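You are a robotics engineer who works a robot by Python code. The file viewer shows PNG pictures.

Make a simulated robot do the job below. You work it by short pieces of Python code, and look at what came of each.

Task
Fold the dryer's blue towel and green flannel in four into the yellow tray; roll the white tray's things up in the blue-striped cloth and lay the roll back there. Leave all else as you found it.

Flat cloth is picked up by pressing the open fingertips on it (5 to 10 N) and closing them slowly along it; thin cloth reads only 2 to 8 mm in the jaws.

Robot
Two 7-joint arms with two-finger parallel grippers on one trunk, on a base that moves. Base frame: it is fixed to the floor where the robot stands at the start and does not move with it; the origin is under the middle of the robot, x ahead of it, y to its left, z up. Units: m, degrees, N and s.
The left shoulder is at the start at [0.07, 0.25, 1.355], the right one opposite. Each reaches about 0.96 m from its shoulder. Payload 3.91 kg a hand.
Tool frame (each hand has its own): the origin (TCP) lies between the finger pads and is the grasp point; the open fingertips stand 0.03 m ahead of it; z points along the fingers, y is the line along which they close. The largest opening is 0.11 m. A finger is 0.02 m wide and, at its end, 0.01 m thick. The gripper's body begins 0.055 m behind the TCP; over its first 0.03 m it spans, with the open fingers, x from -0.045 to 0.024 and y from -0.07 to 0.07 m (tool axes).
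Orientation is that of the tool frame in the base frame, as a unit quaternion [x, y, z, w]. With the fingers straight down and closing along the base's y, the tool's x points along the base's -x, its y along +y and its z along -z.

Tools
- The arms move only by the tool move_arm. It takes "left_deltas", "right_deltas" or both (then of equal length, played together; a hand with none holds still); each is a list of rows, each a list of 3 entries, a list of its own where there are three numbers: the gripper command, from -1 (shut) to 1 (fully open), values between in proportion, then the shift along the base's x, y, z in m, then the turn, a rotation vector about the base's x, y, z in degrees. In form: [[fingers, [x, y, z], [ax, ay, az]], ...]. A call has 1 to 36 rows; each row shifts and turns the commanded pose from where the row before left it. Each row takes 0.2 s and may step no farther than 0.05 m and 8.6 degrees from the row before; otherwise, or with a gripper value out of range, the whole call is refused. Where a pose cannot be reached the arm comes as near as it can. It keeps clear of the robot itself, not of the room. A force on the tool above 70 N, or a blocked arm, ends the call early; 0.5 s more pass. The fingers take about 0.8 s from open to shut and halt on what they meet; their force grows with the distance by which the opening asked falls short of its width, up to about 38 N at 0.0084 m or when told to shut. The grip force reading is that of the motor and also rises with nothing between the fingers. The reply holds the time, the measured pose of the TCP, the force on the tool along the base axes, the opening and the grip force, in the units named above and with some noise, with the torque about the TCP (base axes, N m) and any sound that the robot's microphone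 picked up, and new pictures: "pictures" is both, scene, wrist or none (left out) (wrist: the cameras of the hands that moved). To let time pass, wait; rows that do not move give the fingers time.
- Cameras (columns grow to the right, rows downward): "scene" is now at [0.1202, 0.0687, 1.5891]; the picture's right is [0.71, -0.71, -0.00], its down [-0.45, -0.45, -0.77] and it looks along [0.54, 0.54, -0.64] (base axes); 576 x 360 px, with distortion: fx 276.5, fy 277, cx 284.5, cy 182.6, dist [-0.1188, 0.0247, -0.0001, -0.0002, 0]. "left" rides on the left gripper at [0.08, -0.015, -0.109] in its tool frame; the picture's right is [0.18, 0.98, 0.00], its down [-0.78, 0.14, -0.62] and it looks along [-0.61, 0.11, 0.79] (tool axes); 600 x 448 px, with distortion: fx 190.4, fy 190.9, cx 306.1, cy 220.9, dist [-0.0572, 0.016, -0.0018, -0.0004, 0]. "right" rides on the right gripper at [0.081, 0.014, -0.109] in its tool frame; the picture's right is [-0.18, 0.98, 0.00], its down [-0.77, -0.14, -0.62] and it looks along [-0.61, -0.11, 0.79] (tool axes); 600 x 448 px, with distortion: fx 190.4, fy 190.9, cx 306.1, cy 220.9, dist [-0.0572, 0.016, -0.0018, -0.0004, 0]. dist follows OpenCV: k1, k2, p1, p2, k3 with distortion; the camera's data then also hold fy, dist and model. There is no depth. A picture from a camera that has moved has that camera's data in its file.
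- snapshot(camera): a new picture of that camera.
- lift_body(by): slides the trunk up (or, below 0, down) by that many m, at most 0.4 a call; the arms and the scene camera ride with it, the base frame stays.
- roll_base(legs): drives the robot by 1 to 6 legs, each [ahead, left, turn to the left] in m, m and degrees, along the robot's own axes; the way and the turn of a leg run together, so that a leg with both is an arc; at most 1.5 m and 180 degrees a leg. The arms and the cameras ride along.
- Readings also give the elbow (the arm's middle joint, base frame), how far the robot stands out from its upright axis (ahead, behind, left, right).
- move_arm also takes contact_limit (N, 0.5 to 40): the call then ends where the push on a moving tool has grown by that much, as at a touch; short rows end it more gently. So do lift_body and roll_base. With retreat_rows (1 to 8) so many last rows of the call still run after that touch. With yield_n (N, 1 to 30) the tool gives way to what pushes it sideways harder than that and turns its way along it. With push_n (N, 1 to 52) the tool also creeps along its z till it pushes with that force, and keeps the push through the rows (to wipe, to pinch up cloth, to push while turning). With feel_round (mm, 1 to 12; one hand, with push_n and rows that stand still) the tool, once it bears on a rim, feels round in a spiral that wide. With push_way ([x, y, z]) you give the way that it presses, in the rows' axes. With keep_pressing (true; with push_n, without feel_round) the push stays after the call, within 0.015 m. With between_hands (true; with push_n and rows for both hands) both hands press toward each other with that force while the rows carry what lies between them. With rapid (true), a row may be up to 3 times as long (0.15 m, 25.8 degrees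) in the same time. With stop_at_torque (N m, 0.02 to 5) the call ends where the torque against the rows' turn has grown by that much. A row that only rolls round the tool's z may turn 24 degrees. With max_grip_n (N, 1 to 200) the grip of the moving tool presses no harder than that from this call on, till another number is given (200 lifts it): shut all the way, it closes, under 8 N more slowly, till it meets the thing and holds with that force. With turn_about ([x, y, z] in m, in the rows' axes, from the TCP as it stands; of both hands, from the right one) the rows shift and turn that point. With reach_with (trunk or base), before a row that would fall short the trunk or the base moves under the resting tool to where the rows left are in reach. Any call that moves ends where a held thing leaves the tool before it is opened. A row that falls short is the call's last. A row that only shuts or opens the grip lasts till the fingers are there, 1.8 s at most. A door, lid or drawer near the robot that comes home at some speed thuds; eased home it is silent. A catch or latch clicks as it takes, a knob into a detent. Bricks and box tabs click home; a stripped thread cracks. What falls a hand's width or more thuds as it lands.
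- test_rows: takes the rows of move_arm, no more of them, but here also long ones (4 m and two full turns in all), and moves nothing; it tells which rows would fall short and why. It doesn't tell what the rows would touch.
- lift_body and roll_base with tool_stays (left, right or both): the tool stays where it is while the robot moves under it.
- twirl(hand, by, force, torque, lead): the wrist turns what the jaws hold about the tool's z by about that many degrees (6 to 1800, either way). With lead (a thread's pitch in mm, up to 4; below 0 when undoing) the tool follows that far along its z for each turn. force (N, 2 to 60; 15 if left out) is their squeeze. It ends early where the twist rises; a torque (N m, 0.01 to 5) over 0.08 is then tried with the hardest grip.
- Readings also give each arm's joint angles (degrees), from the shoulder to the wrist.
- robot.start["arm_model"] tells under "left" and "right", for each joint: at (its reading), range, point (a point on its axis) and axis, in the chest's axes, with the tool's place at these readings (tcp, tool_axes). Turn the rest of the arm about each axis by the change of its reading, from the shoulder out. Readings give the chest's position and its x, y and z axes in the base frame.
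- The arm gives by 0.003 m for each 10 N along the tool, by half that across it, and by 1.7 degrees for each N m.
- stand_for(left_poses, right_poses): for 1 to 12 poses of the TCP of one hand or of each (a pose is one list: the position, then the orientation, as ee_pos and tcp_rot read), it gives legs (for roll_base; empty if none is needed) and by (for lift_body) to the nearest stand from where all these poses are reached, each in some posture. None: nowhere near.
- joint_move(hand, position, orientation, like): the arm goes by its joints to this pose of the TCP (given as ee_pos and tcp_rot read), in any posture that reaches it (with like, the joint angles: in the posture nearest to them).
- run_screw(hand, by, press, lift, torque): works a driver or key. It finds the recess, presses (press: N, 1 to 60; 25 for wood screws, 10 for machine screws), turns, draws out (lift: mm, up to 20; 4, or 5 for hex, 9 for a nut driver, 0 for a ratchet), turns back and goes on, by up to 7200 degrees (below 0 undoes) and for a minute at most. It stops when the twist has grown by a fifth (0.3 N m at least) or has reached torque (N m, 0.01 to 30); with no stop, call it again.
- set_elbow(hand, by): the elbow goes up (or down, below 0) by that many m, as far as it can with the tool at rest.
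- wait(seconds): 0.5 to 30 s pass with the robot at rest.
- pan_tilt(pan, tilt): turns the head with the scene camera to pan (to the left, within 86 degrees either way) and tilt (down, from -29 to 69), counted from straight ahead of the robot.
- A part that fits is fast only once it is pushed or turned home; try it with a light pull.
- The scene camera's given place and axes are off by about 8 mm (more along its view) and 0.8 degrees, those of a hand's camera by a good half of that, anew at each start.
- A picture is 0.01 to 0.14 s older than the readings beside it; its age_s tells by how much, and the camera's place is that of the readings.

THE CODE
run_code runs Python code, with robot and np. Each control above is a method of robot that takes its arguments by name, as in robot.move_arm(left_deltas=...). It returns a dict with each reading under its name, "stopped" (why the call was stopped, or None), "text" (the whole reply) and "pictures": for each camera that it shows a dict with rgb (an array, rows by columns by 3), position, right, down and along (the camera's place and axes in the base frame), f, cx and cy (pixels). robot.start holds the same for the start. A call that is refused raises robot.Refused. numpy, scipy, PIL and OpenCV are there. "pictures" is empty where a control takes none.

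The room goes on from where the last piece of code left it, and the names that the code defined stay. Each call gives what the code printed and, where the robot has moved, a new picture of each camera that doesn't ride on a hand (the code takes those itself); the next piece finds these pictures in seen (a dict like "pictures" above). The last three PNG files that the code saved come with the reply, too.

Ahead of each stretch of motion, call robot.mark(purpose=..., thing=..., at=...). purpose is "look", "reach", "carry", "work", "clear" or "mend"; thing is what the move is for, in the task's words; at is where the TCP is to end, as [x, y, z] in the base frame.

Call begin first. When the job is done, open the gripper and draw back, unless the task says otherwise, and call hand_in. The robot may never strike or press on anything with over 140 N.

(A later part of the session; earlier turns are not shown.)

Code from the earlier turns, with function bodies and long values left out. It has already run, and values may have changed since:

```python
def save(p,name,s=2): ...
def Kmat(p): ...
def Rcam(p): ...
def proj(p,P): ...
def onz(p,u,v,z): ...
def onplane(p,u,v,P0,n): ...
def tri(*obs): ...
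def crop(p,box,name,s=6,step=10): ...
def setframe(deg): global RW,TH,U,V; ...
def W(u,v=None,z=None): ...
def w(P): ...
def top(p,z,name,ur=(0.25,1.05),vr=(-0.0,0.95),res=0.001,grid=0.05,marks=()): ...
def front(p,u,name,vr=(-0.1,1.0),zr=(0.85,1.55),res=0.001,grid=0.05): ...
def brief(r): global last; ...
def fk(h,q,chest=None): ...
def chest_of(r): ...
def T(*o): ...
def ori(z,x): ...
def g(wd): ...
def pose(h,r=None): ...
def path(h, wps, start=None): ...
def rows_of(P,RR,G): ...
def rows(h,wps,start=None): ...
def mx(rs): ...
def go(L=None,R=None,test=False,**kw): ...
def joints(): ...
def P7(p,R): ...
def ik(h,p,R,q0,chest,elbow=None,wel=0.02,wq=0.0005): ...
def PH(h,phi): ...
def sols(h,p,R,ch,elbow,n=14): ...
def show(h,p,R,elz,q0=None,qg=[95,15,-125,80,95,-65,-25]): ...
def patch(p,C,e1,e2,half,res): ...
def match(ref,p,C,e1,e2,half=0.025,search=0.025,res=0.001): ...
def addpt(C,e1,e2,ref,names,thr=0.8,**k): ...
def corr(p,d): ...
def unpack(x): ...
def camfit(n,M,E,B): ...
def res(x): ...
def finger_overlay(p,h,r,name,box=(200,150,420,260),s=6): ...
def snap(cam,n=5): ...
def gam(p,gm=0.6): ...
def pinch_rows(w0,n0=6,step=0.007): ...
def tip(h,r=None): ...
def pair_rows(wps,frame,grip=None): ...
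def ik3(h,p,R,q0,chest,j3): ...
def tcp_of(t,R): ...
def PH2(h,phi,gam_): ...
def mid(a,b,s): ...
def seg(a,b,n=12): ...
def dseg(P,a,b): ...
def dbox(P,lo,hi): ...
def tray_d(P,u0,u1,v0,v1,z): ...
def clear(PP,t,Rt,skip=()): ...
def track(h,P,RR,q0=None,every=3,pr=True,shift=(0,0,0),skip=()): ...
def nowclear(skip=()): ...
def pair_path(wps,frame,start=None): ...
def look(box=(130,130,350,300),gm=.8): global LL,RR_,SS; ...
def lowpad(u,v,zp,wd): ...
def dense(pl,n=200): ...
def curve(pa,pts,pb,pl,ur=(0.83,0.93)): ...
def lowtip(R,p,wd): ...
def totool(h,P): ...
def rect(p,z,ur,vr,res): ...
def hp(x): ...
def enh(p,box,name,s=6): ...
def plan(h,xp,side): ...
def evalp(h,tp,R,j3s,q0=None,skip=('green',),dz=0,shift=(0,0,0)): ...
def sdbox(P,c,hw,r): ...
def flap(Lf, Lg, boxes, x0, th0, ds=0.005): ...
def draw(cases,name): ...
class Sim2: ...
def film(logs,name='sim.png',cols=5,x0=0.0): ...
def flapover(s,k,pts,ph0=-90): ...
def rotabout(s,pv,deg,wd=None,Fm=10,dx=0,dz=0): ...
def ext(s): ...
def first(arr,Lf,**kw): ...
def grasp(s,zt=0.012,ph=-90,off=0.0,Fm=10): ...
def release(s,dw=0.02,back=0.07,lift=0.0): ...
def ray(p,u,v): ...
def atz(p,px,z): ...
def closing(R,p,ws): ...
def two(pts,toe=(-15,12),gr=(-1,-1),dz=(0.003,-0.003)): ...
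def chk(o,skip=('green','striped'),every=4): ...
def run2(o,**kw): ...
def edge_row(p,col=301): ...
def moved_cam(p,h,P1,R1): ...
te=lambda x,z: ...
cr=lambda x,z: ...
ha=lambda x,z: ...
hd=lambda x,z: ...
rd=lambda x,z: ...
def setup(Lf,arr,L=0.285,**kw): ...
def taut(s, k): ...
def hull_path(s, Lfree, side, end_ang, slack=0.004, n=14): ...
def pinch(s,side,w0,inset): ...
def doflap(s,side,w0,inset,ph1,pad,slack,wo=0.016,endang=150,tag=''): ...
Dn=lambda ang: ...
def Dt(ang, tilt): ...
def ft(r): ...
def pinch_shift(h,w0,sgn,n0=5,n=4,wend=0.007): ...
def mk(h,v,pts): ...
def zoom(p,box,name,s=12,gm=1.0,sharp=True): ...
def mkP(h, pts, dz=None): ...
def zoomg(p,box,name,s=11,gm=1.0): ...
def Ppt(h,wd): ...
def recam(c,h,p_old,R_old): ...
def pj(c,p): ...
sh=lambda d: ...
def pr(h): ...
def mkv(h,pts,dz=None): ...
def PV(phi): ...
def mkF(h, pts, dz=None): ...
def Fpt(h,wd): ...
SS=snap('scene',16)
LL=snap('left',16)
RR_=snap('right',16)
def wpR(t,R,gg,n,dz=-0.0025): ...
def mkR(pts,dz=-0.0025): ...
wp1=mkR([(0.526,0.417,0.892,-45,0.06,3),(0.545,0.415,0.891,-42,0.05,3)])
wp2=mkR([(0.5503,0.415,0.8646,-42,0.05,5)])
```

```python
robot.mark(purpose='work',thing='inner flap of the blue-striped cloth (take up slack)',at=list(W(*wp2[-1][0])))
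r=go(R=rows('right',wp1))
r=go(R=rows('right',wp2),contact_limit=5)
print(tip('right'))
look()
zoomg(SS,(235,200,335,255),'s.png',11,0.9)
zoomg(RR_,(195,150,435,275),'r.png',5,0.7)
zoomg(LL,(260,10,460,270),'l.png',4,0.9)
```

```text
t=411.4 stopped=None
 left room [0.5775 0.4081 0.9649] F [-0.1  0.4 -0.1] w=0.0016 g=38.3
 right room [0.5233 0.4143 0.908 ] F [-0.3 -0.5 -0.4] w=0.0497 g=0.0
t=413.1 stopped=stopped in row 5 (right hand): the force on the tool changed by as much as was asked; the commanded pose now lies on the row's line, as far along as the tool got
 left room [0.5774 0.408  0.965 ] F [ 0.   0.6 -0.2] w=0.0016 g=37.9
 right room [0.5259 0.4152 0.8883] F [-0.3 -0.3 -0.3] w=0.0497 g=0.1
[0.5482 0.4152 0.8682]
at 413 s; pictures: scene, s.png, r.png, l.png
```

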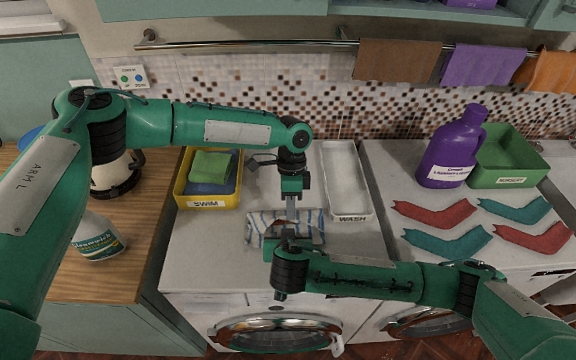

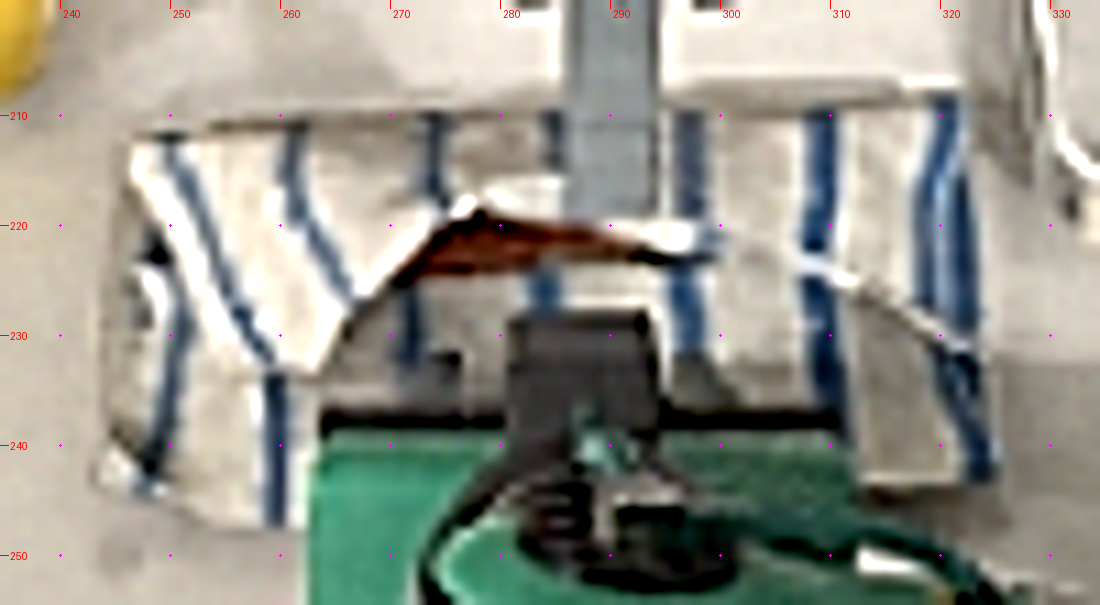

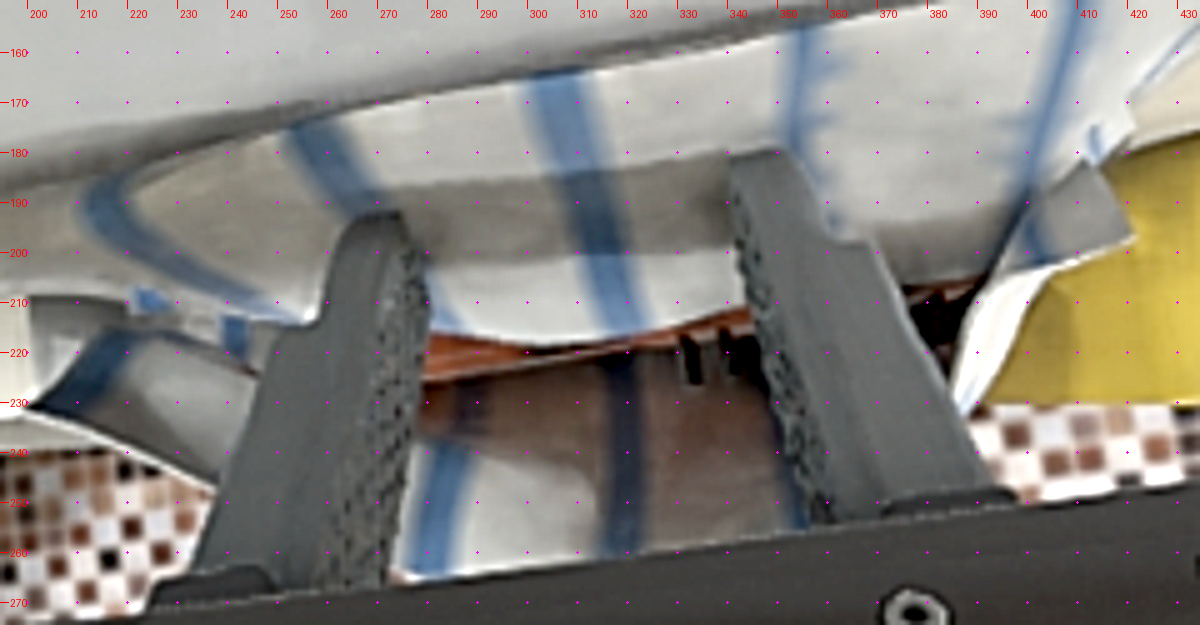

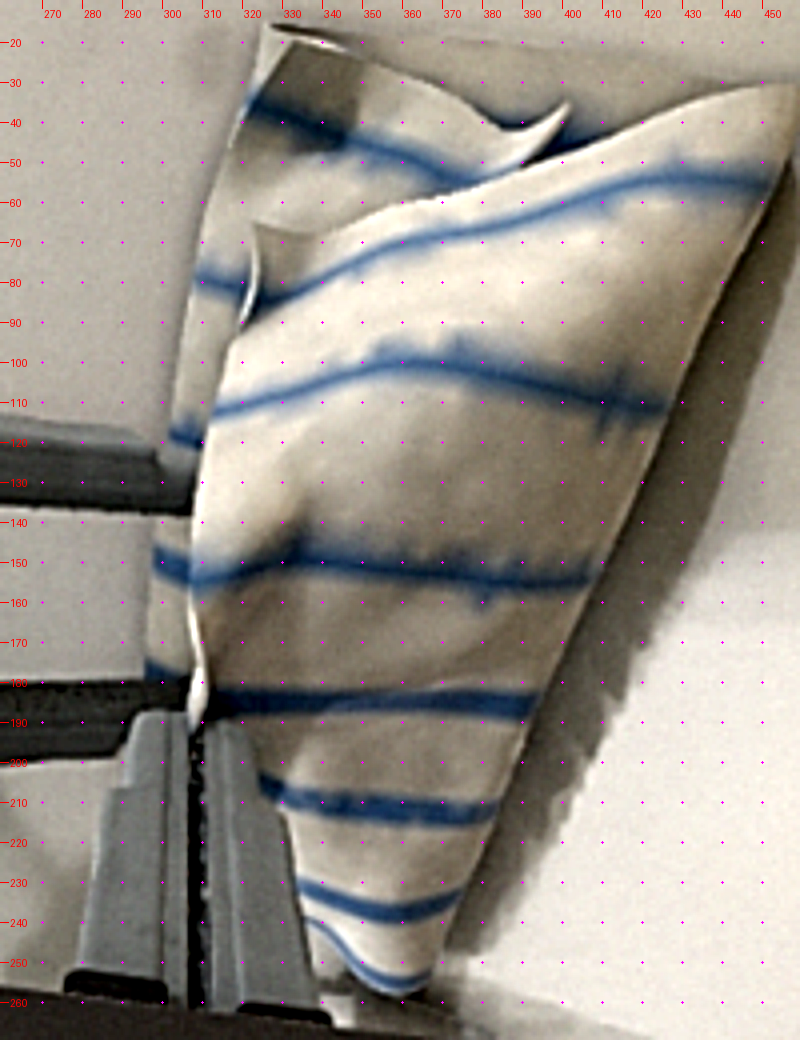

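```python
print('edge',T((SS,284,223.7),(RR_,318,217)),T((SS,296.5,223.3),(RR_,286,216.5)),T((SS,272,224.8),(RR_,360,209)))
print('cam',w(RR_['position']))
for p in [(0.59,0.42,0.89),(0.59,0.39,0.89),(0.59,0.45,0.89),(0.59,0.45,0.897),(0.59,0.48,0.897),(0.58,0.48,0.88),(0.56,0.42,0.875),(0.56,0.42,0.865),(0.545,0.42,0.865)]:
    print(p,pj(SS,p),pj(RR_,p))
zoomg(RR_,(250,170,420,250),'r.png',8,0.6)
zoomg(SS,(260,210,310,240),'s.png',20,0.6)
```

```text
edge (array([0.58  , 0.4191, 0.8857]), [0.0011, 0.0011]) (array([0.5848, 0.3854, 0.8801]), [0.0003, 0.0003]) (array([0.5768, 0.4558, 0.8845]), [0.0031, 0.0031])
cam [0.392 0.426 0.901]
(0.59, 0.42, 0.89) [284.  219.8] [321.  221.5]
(0.59, 0.39, 0.89) [295.  219.7] [292.8 225.5]
(0.59, 0.45, 0.89) [273.  219.8] [350.  217.3]
(0.59, 0.45, 0.897) [273.  218.4] [351.  224.1]
(0.59, 0.48, 0.897) [261.9 218.4] [380.7 219.9]
(0.58, 0.48, 0.88) [262.1 225. ] [380.7 201.9]
(0.56, 0.42, 0.875) [284.1 232.2] [317.3 203.1]
(0.56, 0.42, 0.865) [284.1 234.1] [315.8 192. ]
(0.545, 0.42, 0.865) [284.1 238.9] [314.6 188.3]
at 413 s; pictures: r.png, s.png
```

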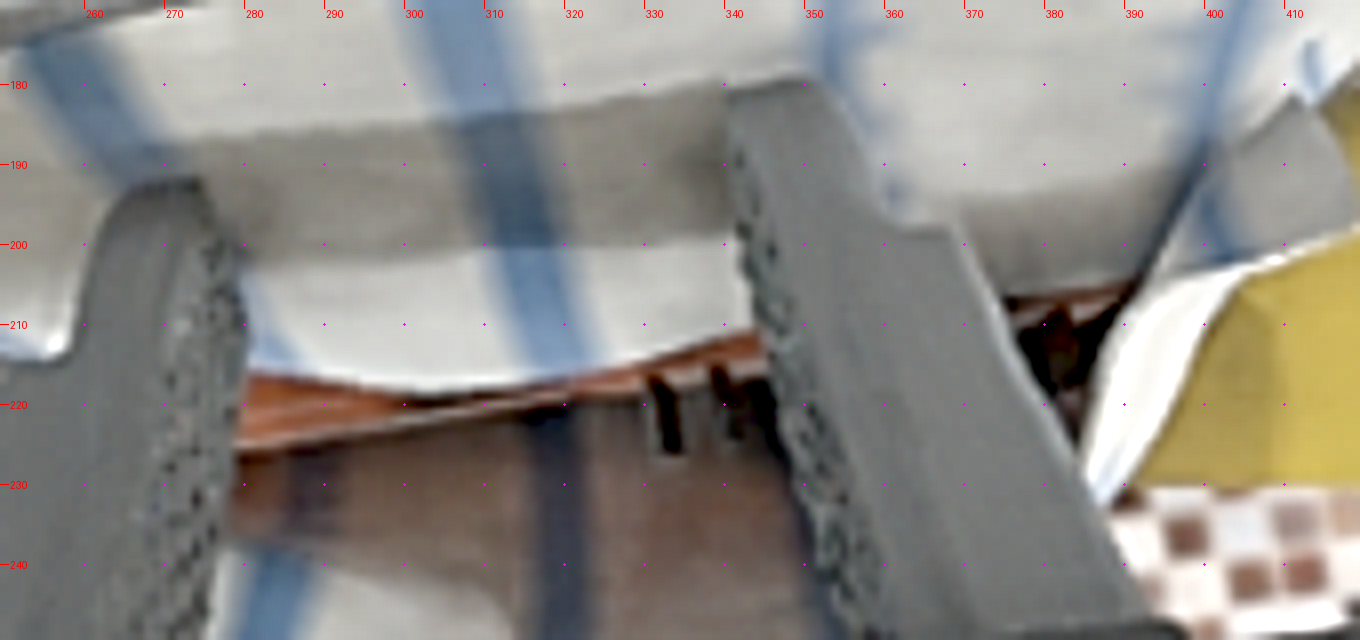

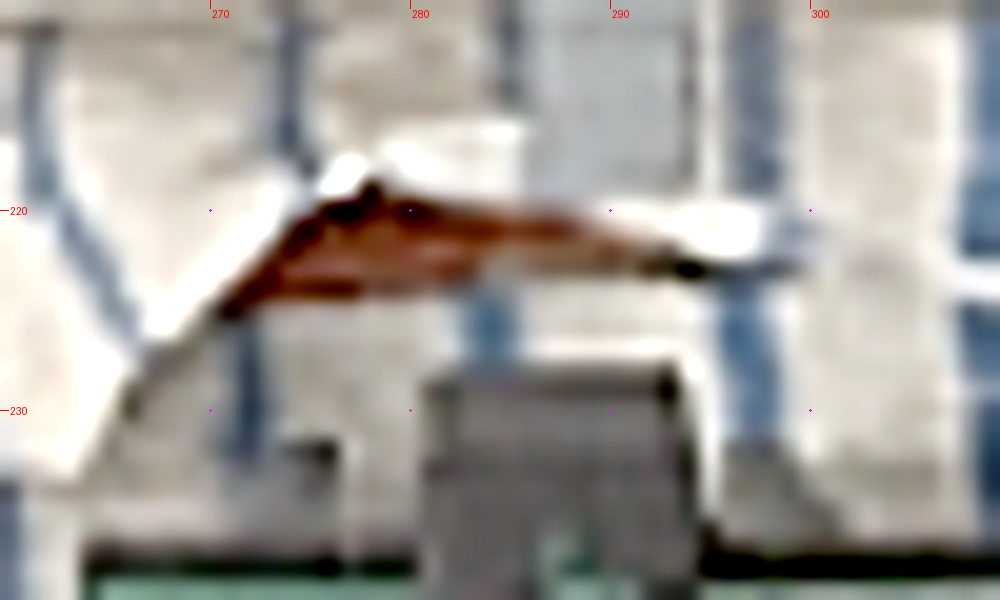

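```python
robot.mark(purpose='work',thing='inner flap of the blue-striped cloth (pinch to draw it snug)',at=list(W(*pose('right')[0])))
rw=[[g(0.05),[0,0,0],[0,0,0]]]*3+[[g(x),[0,0,0],[0,0,0]] for x in (0.044,0.037,0.03,0.023,0.016,0.009)]+[[-1,[0,0,0],[0,0,0]]]*2
r=go(R=rw,push_n=2.5,push_way=[0,0,-1])
print(r['text'][:600]); print(tip('right'))
look()
zoomg(SS,(235,200,335,255),'s.png',11,0.9)
zoomg(RR_,(195,150,435,275),'r.png',5,0.7)
zoomg(LL,(260,10,460,270),'l.png',4,0.9)
```

```text
t=420.5 stopped=None
 left room [0.5774 0.4081 0.965 ] F [ 0.1  0.5 -0.2] w=0.0016 g=37.8
 right room [0.5259 0.4151 0.876 ] F [ 0.3 -0.4  2.4] w=0.0000 g=9.6
t: 420.5
left_ee_pos: [0.403, 0.581, 0.965]
left_tcp_rot: [0.566, 0.806, -0.141, -0.098]
left_wrist_force: [-0.1, 0.5, -0.2]
left_mean force: [-0.14, 0.56, -0.2]
left_wrist_torque: [-0.06, -0.05, 0.02]
left_grip_width: 0.0016
left_grasp_force: 37.8
left_joint angles: [89.5, 9.2, -111.3, 77.8, 112.9, -77.1, -27.1]
left_elbow: [0.2149, 0.848, 1.278]
right_ee_pos: [0.3522, 0.5699, 0.876]
right_tcp_rot: [-0.158, 0.9, 0.073, 0.4]
right_wrist_force: [0.4, -0.3, 2.4]
right_mean force: [0.25, -0.33, 1.55]
right_wrist_torque: [0.07, -0.1, 0.05]
right_grip_width: 0.0
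right_grasp_force: 9.6
right_joint a
[0.5482 0.4152 0.8559]
at 421 s; pictures: scene, s.png, r.png, l.png
```

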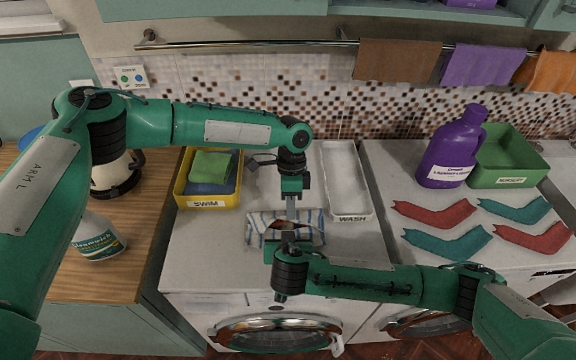

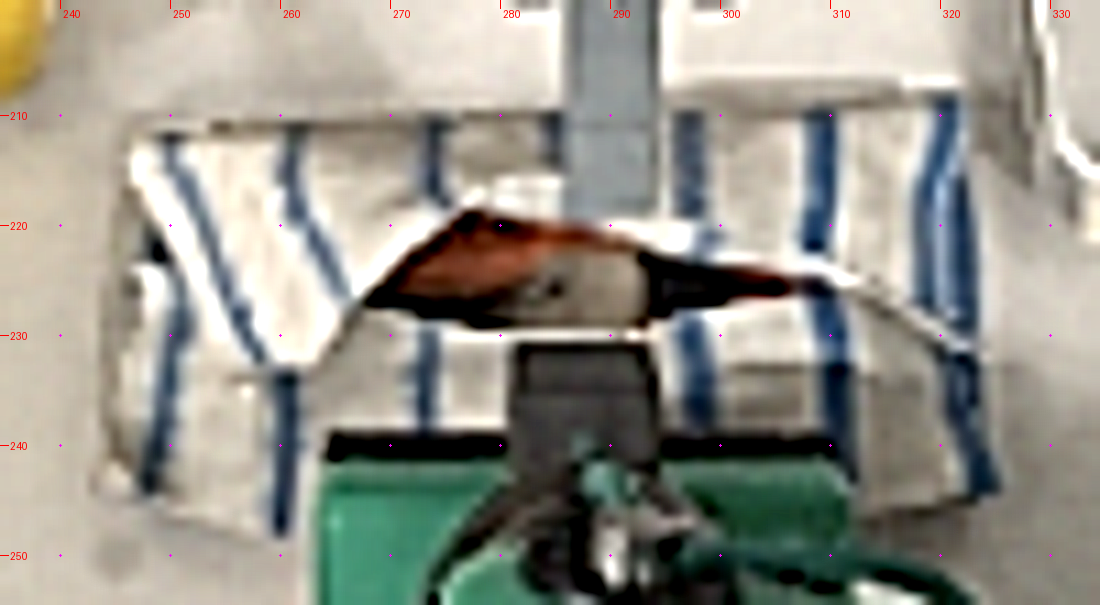

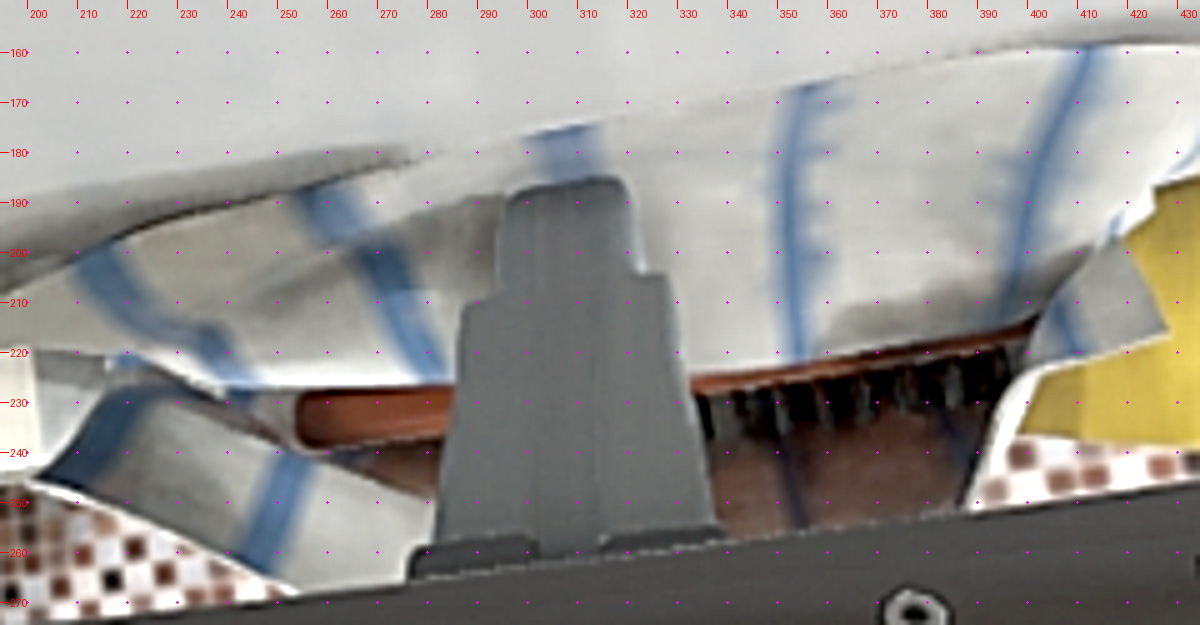

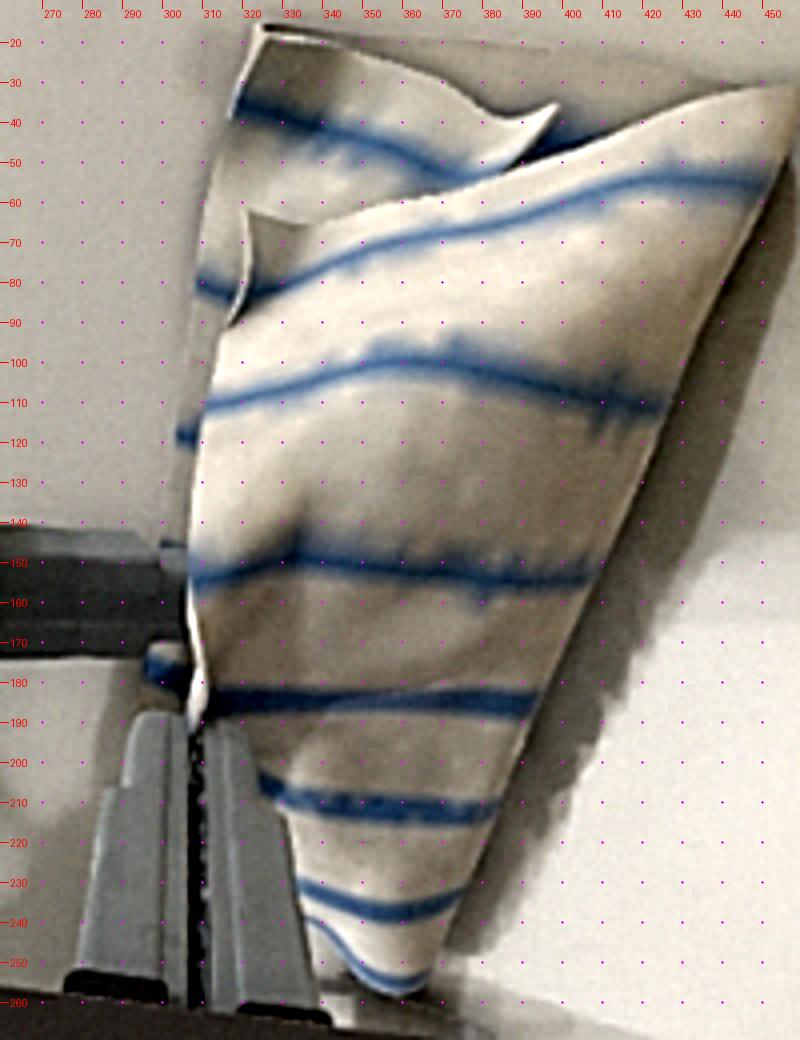

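```python
print('edge',T((SS,296.5,228.3),(RR_,281,226)),T((SS,273.5,228.5),(RR_,354,221.5)),T((SS,309,226.5),(RR_,241,226.5)))
print('cam',w(RR_['position']))
for p in [(0.59,0.42,0.89),(0.59,0.39,0.89),(0.59,0.45,0.89),(0.59,0.45,0.897),(0.59,0.48,0.897),(0.58,0.48,0.88),(0.56,0.42,0.875),(0.56,0.42,0.865),(0.545,0.42,0.865)]:
    print(p,pj(SS,p),pj(RR_,p))
zoomg(RR_,(230,170,420,260),'r.png',7,0.6)
zoomg(SS,(260,210,320,245),'s.png',18,0.6)
save(gam(RR_,.8),'l.png'); nowclear(('green','striped'))
```

```text
edge (array([0.5693, 0.3843, 0.8782]), [0.002, 0.002]) (array([0.566 , 0.4492, 0.8838]), [0.0007, 0.0007]) (array([0.5752, 0.346 , 0.8735]), [0.006, 0.006])
cam [0.3921 0.4258 0.8892]
(0.59, 0.42, 0.89) [284.  219.8] [322.8 232.9]
(0.59, 0.39, 0.89) [295.  219.7] [294.5 236.8]
(0.59, 0.45, 0.89) [273.  219.8] [351.9 228.7]
(0.59, 0.45, 0.897) [273.  218.3] [353.  235.5]
(0.59, 0.48, 0.897) [261.9 218.4] [382.8 231.3]
(0.58, 0.48, 0.88) [262.1 225. ] [382.9 213.7]
(0.56, 0.42, 0.875) [284.1 232.1] [319.4 216.3]
(0.56, 0.42, 0.865) [284.1 234.1] [317.8 205.1]
(0.545, 0.42, 0.865) [284.1 238.9] [316.8 202.6]
left [(0.113, 'upper', 'spray'), (0.118, 'fore', 'spray'), (0.125, 'fore', 'cabinet')]
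right [(0.014, 'cam', 'dryer'), (0.046, 'body', 'dryer'), (0.062, 'neck', 'dryer')]
at 421 s; pictures: r.png, s.png, l.png
```

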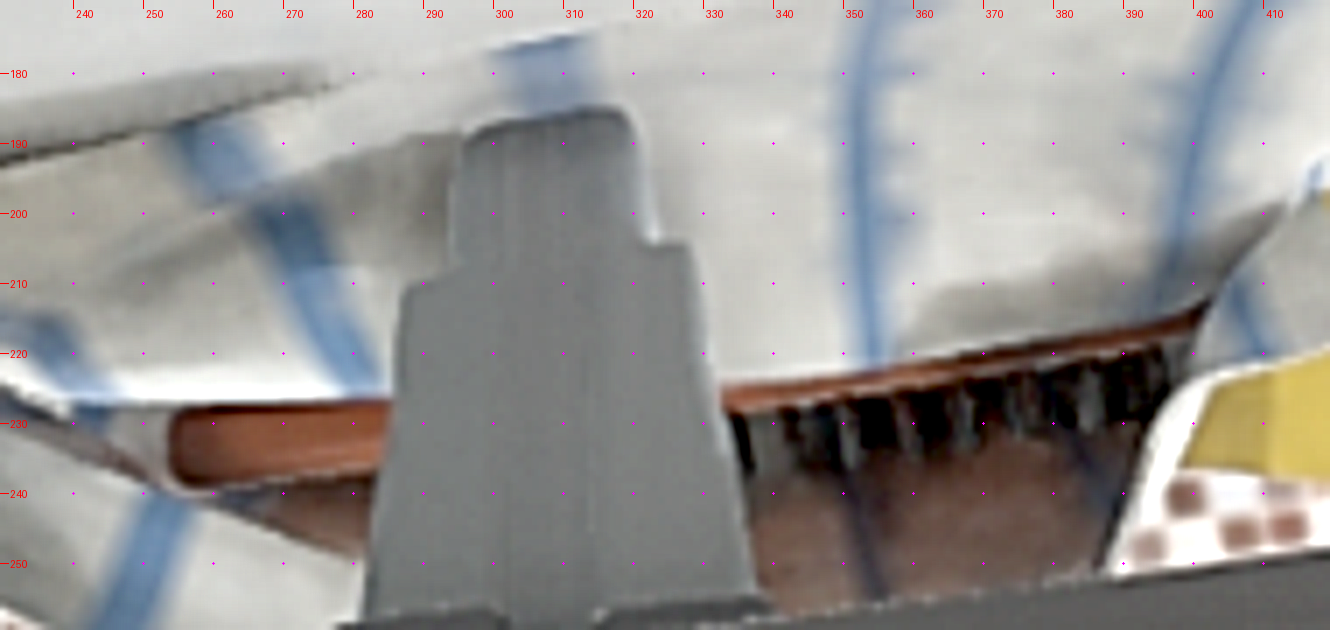

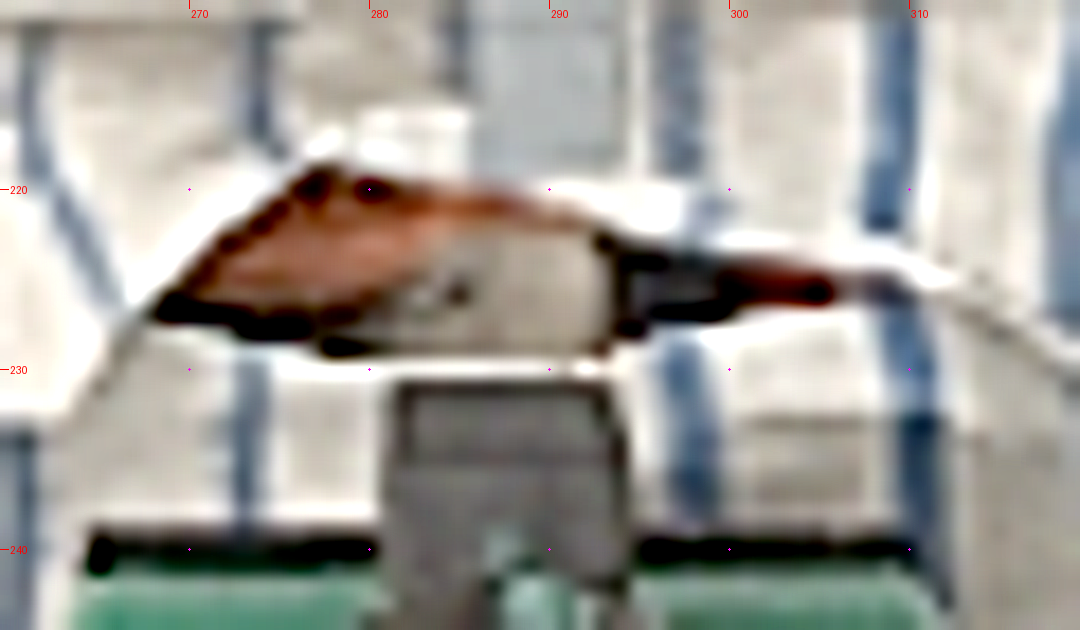

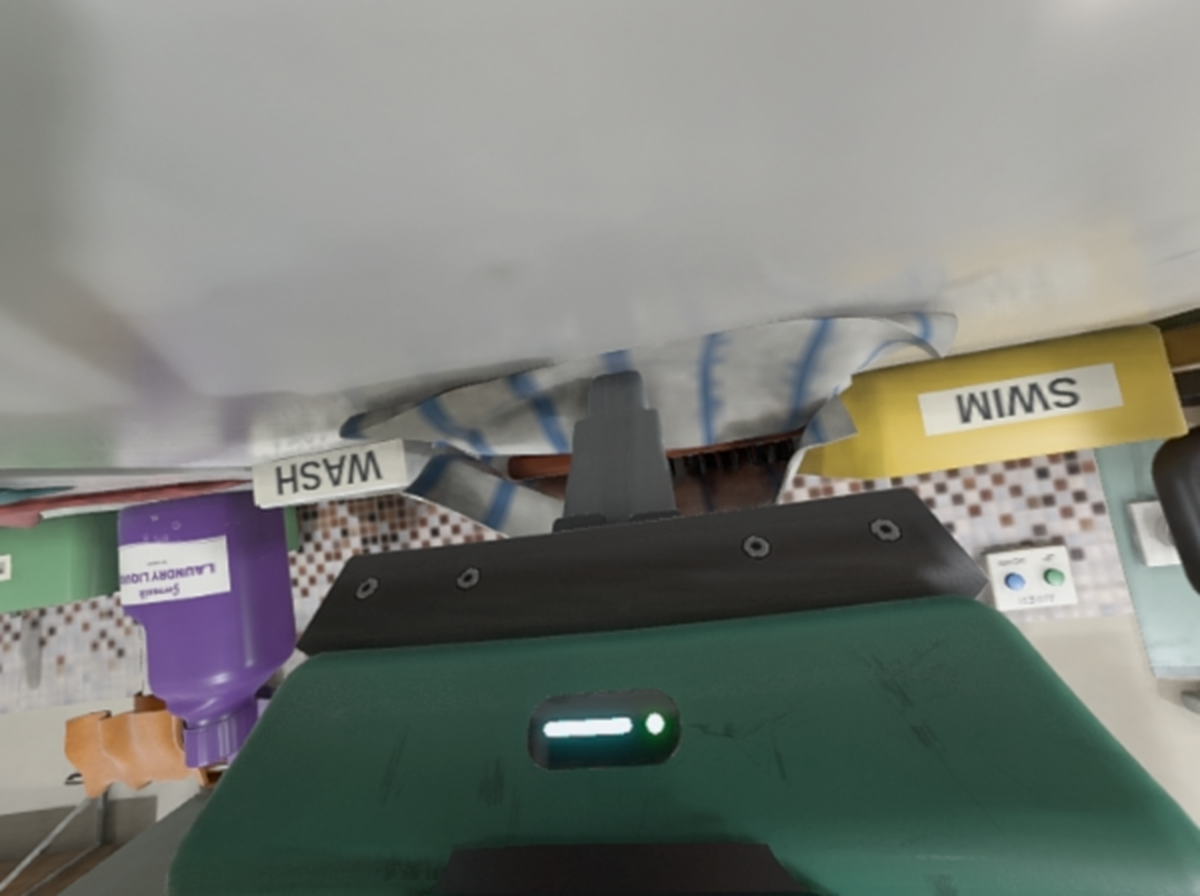

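```python
wp=mkR([(0.549,0.430,0.8592,-42,0.04,4),(0.5545,0.430,0.860,-42,0.04,2),(0.5575,0.430,0.865,-42,0.04,2),(0.5675,0.430,0.8755,-42,0.04,4)])
robot.mark(purpose='work',thing='inner flap of the blue-striped cloth (stroke it over the brush)',at=list(W(*wp[-1][0])))
r=go(R=rows('right',wp))
print(tip('right'))
look()
zoomg(SS,(235,200,335,255),'s.png',11,0.9)
zoomg(RR_,(195,150,435,275),'r.png',5,0.7)
zoomg(LL,(260,10,460,270),'l.png',4,0.9)
```

```text
t=423.2 stopped=None
 left room [0.5778 0.4082 0.9649] F [ 0.6  0.5 -0.5] w=0.0016 g=38.0
 right room [0.5449 0.4299 0.8926] F [-1.9 -0.6  1.5] w=0.0397 g=0.0
[0.5672 0.4299 0.8725]
at 423 s; pictures: scene, s.png, r.png, l.png
```

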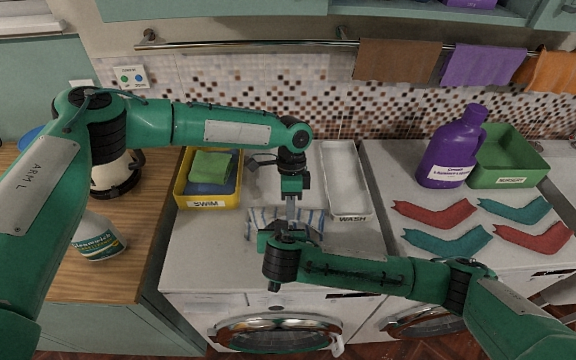

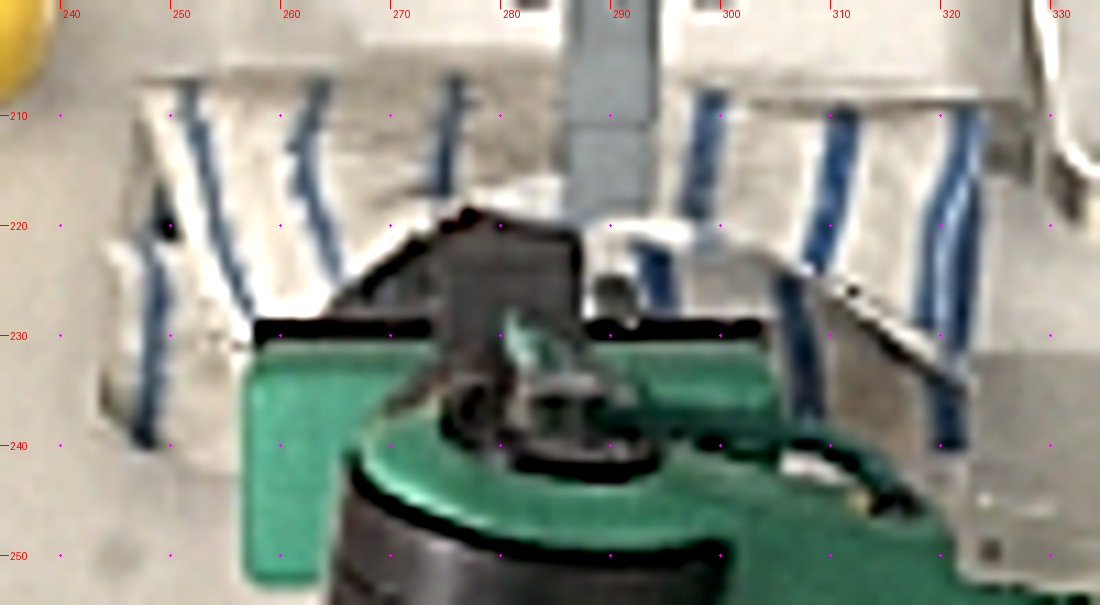

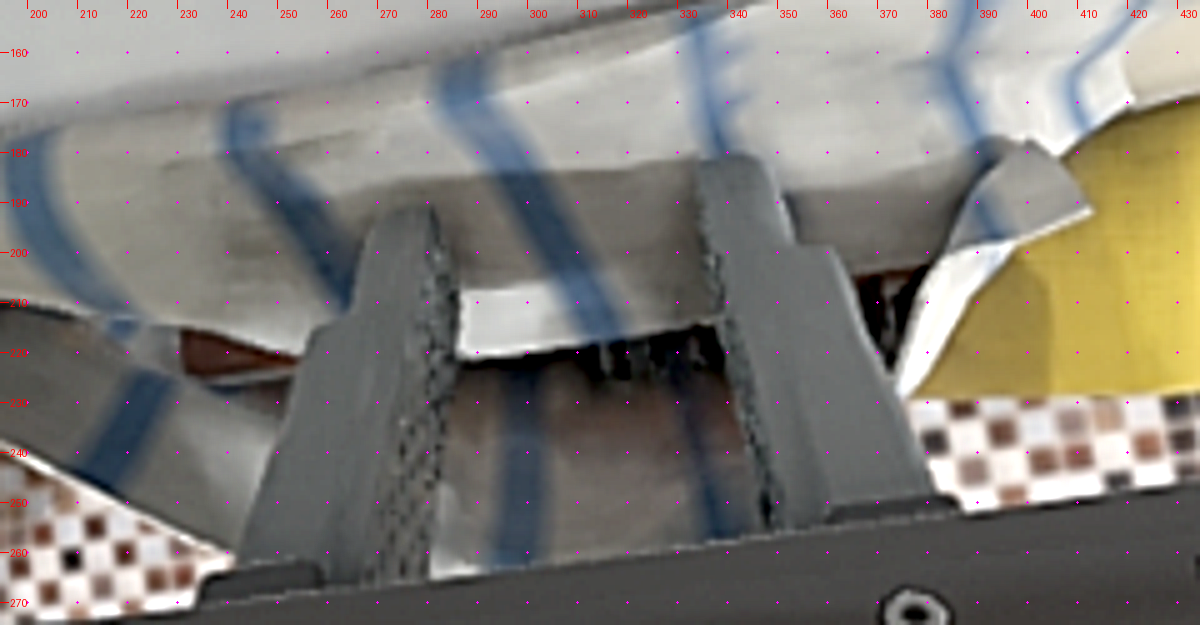

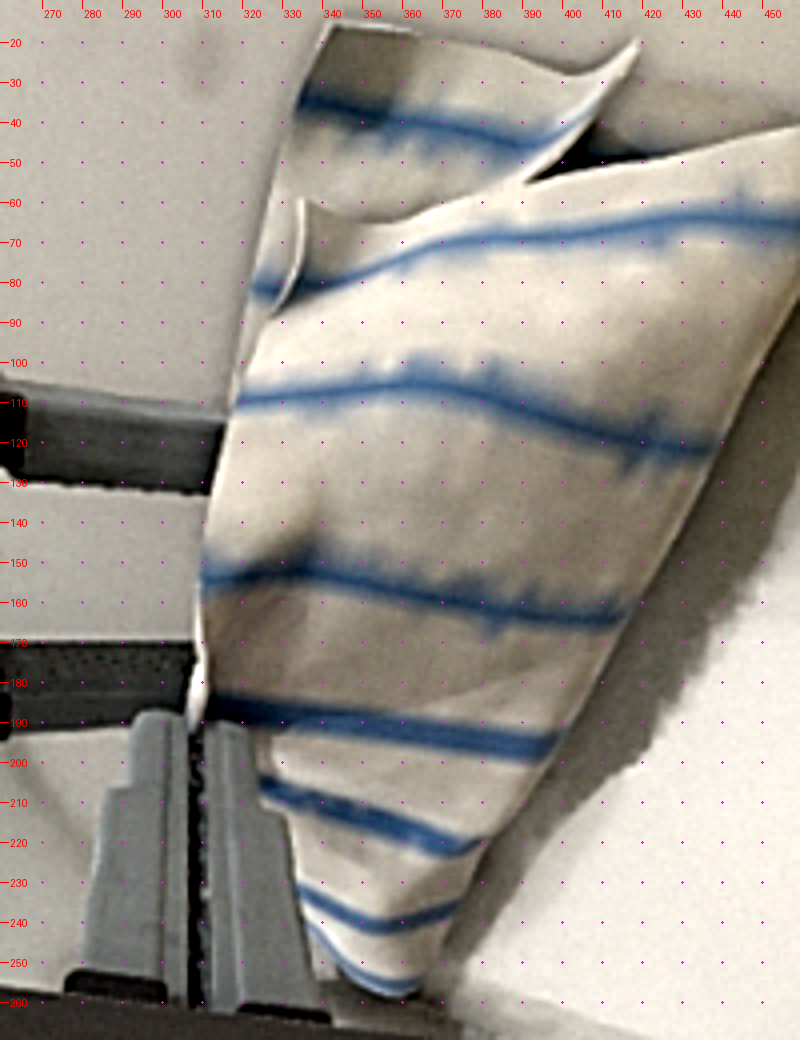

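```python
print('cam',w(RR_['position']))
def onu(p,x,y,u):
    o,d=ray(p,x,y); o=w(o); d=w(d); return (o+d*(u-o[0])/d[0]).round(4)
for nm,x,y in [('edge',287,221.5),('edge',317,217.5),('edge',338,214),('edge',370,204.5),('edge',250,219.5),('edge',230,215),('row2',290,208),('row3',296,184.5),('row3',335,181.5),('bristle tip',319,225.5),('bristle tip',370,221),('handle top',235,225)]:
    print(nm,[onu(RR_,x,y,u) for u in (0.56,0.575,0.59,0.605)])
print('far',[w(onz(SS,x,y,0.868)) for x,y in [(252,206.8),(276,206.3),(299,207.7),(322,209)]])
print('near',[w(onz(SS,x,y,0.862)) for x,y in [(248,240.3),(256,242.5),(321,240.5)]])
zoomg(RR_,(220,160,420,250),'r.png',7,0.55)
save(gam(LL,.8),'l.png')
```

```text
cam [0.411  0.4405 0.9056]
edge [array([0.56  , 0.4091, 0.8935]), array([0.575 , 0.4059, 0.8923]), array([0.59  , 0.4027, 0.8911]), array([0.605 , 0.3996, 0.8898])]
edge [array([0.56  , 0.4332, 0.8938]), array([0.575 , 0.4325, 0.8926]), array([0.59  , 0.4318, 0.8914]), array([0.605 , 0.431 , 0.8902])]
edge [array([0.56  , 0.4498, 0.8934]), array([0.575 , 0.4507, 0.8922]), array([0.59  , 0.4516, 0.891 ]), array([0.605 , 0.4526, 0.8897])]
edge [array([0.56  , 0.4749, 0.8897]), array([0.575 , 0.4784, 0.8881]), array([0.59  , 0.4819, 0.8865]), array([0.605 , 0.4853, 0.8849])]
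edge [array([0.56  , 0.3786, 0.8875]), array([0.575 , 0.3723, 0.8857]), array([0.59  , 0.3661, 0.8839]), array([0.605 , 0.3599, 0.8821])]
edge [array([0.56  , 0.3616, 0.8813]), array([0.575 , 0.3536, 0.8788]), array([0.59  , 0.3457, 0.8764]), array([0.605 , 0.3377, 0.8739])]
row2 [array([0.56  , 0.4129, 0.8831]), array([0.575 , 0.4101, 0.8809]), array([0.59  , 0.4073, 0.8786]), array([0.605 , 0.4046, 0.8764])]
row3 [array([0.56  , 0.4202, 0.8651]), array([0.575 , 0.4182, 0.861 ]), array([0.59  , 0.4161, 0.8569]), array([0.605 , 0.4141, 0.8529])]
row3 [array([0.56  , 0.4512, 0.8678]), array([0.575 , 0.4522, 0.864 ]), array([0.59  , 0.4533, 0.8602]), array([0.605 , 0.4544, 0.8564])]
bristle tip [array([0.56  , 0.4339, 0.9002]), array([0.575 , 0.4333, 0.8996]), array([0.59  , 0.4326, 0.8991]), array([0.605 , 0.4319, 0.8985])]
bristle tip [array([0.56  , 0.473 , 0.9022]), array([0.575 , 0.4763, 0.9019]), array([0.59  , 0.4795, 0.9016]), array([0.605 , 0.4828, 0.9012])]
handle top [array([0.56  , 0.365 , 0.8902]), array([0.575 , 0.3574, 0.8886]), array([0.59  , 0.3498, 0.8871]), array([0.605 , 0.3422, 0.8855])]
far [array([0.6513, 0.513 , 0.868 ]), array([0.6529, 0.4426, 0.868 ]), array([0.6474, 0.3753, 0.868 ]), array([0.6421, 0.3081, 0.868 ])]
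near [array([0.5428, 0.5174, 0.862 ]), array([0.5361, 0.4955, 0.862 ]), array([0.5408, 0.3203, 0.862 ])]
at 423 s; pictures: r.png, l.png
```

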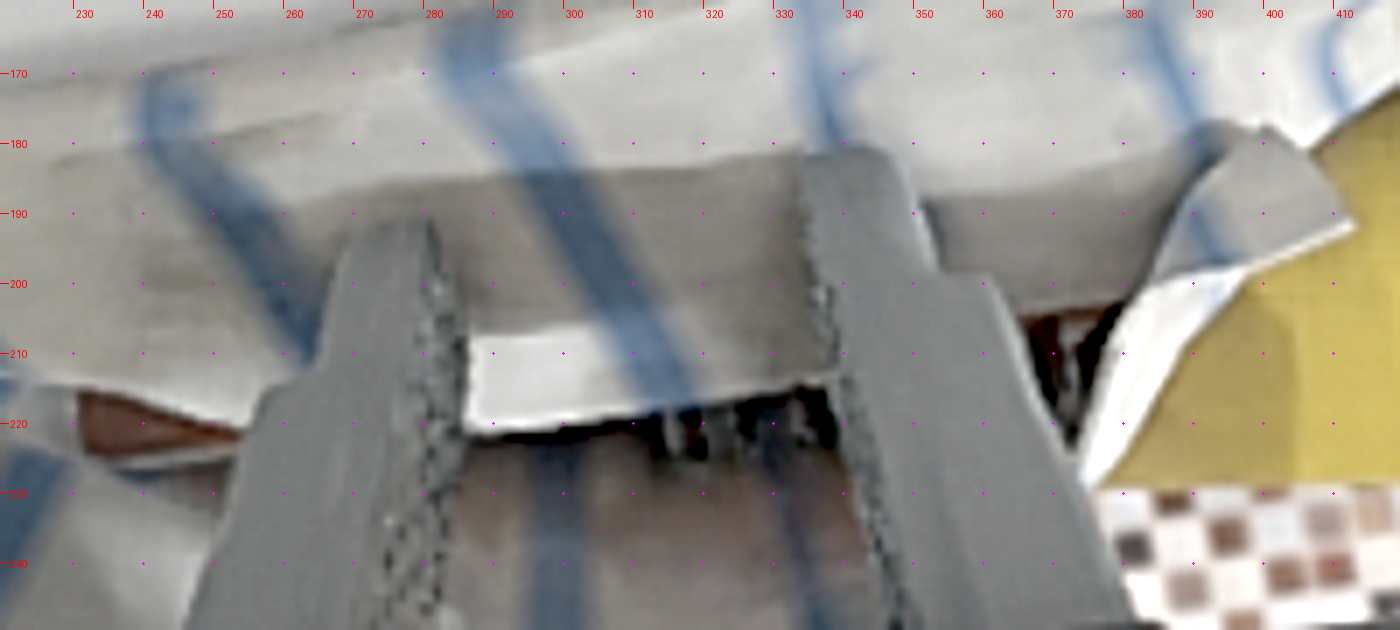

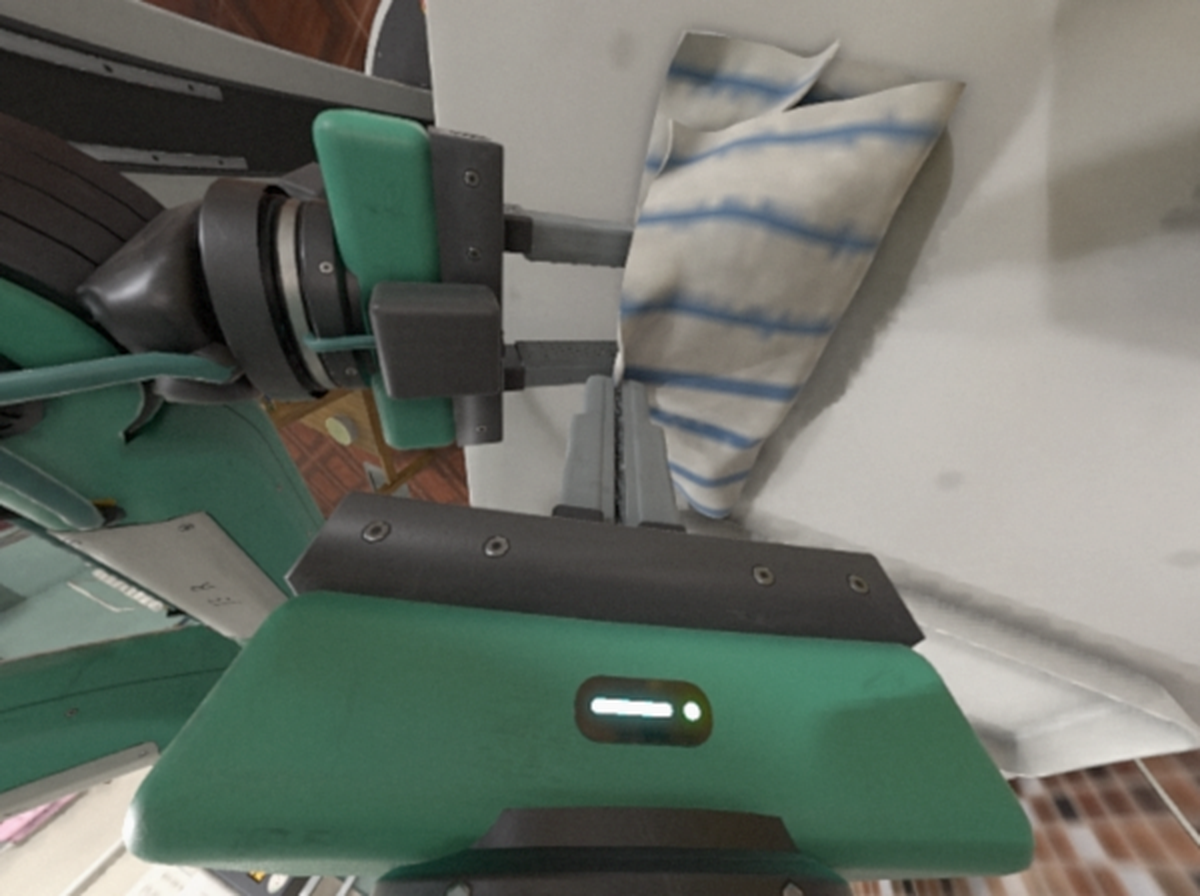

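```python
o={'right':mkR([(0.5735,0.429,0.8835,-40,0.04,3),(0.579,0.428,0.893,-37,0.04,3)]),
   'left':mkv('left',[(0.578,0.408,0.941,-110,-1,3),(0.587,0.408,0.947,-110,-1,3)])}
robot.mark(purpose='work',thing='inner flap of the blue-striped cloth (stroke it over the brush)',at=list(W(*o['right'][-1][0])))
r=run2(o)
print(tip('right'),tip('left'))
look()
zoomg(SS,(235,195,335,250),'s.png',11,0.9)
zoomg(RR_,(195,150,435,275),'r.png',5,0.6)
zoomg(LL,(260,10,500,270),'l.png',4,0.9)
```

```text
t=424.9 stopped=None
 left room [0.5964 0.4077 0.9773] F [-0.1  0.6 -0.3] w=0.0016 g=38.4
 right room [0.5556 0.4283 0.9079] F [-0.1 -0.5 -0.6] w=0.0397 g=0.0
[0.5795 0.4283 0.8898] [0.5863 0.4077 0.9491]
at 426 s; pictures: scene, s.png, r.png, l.png
```

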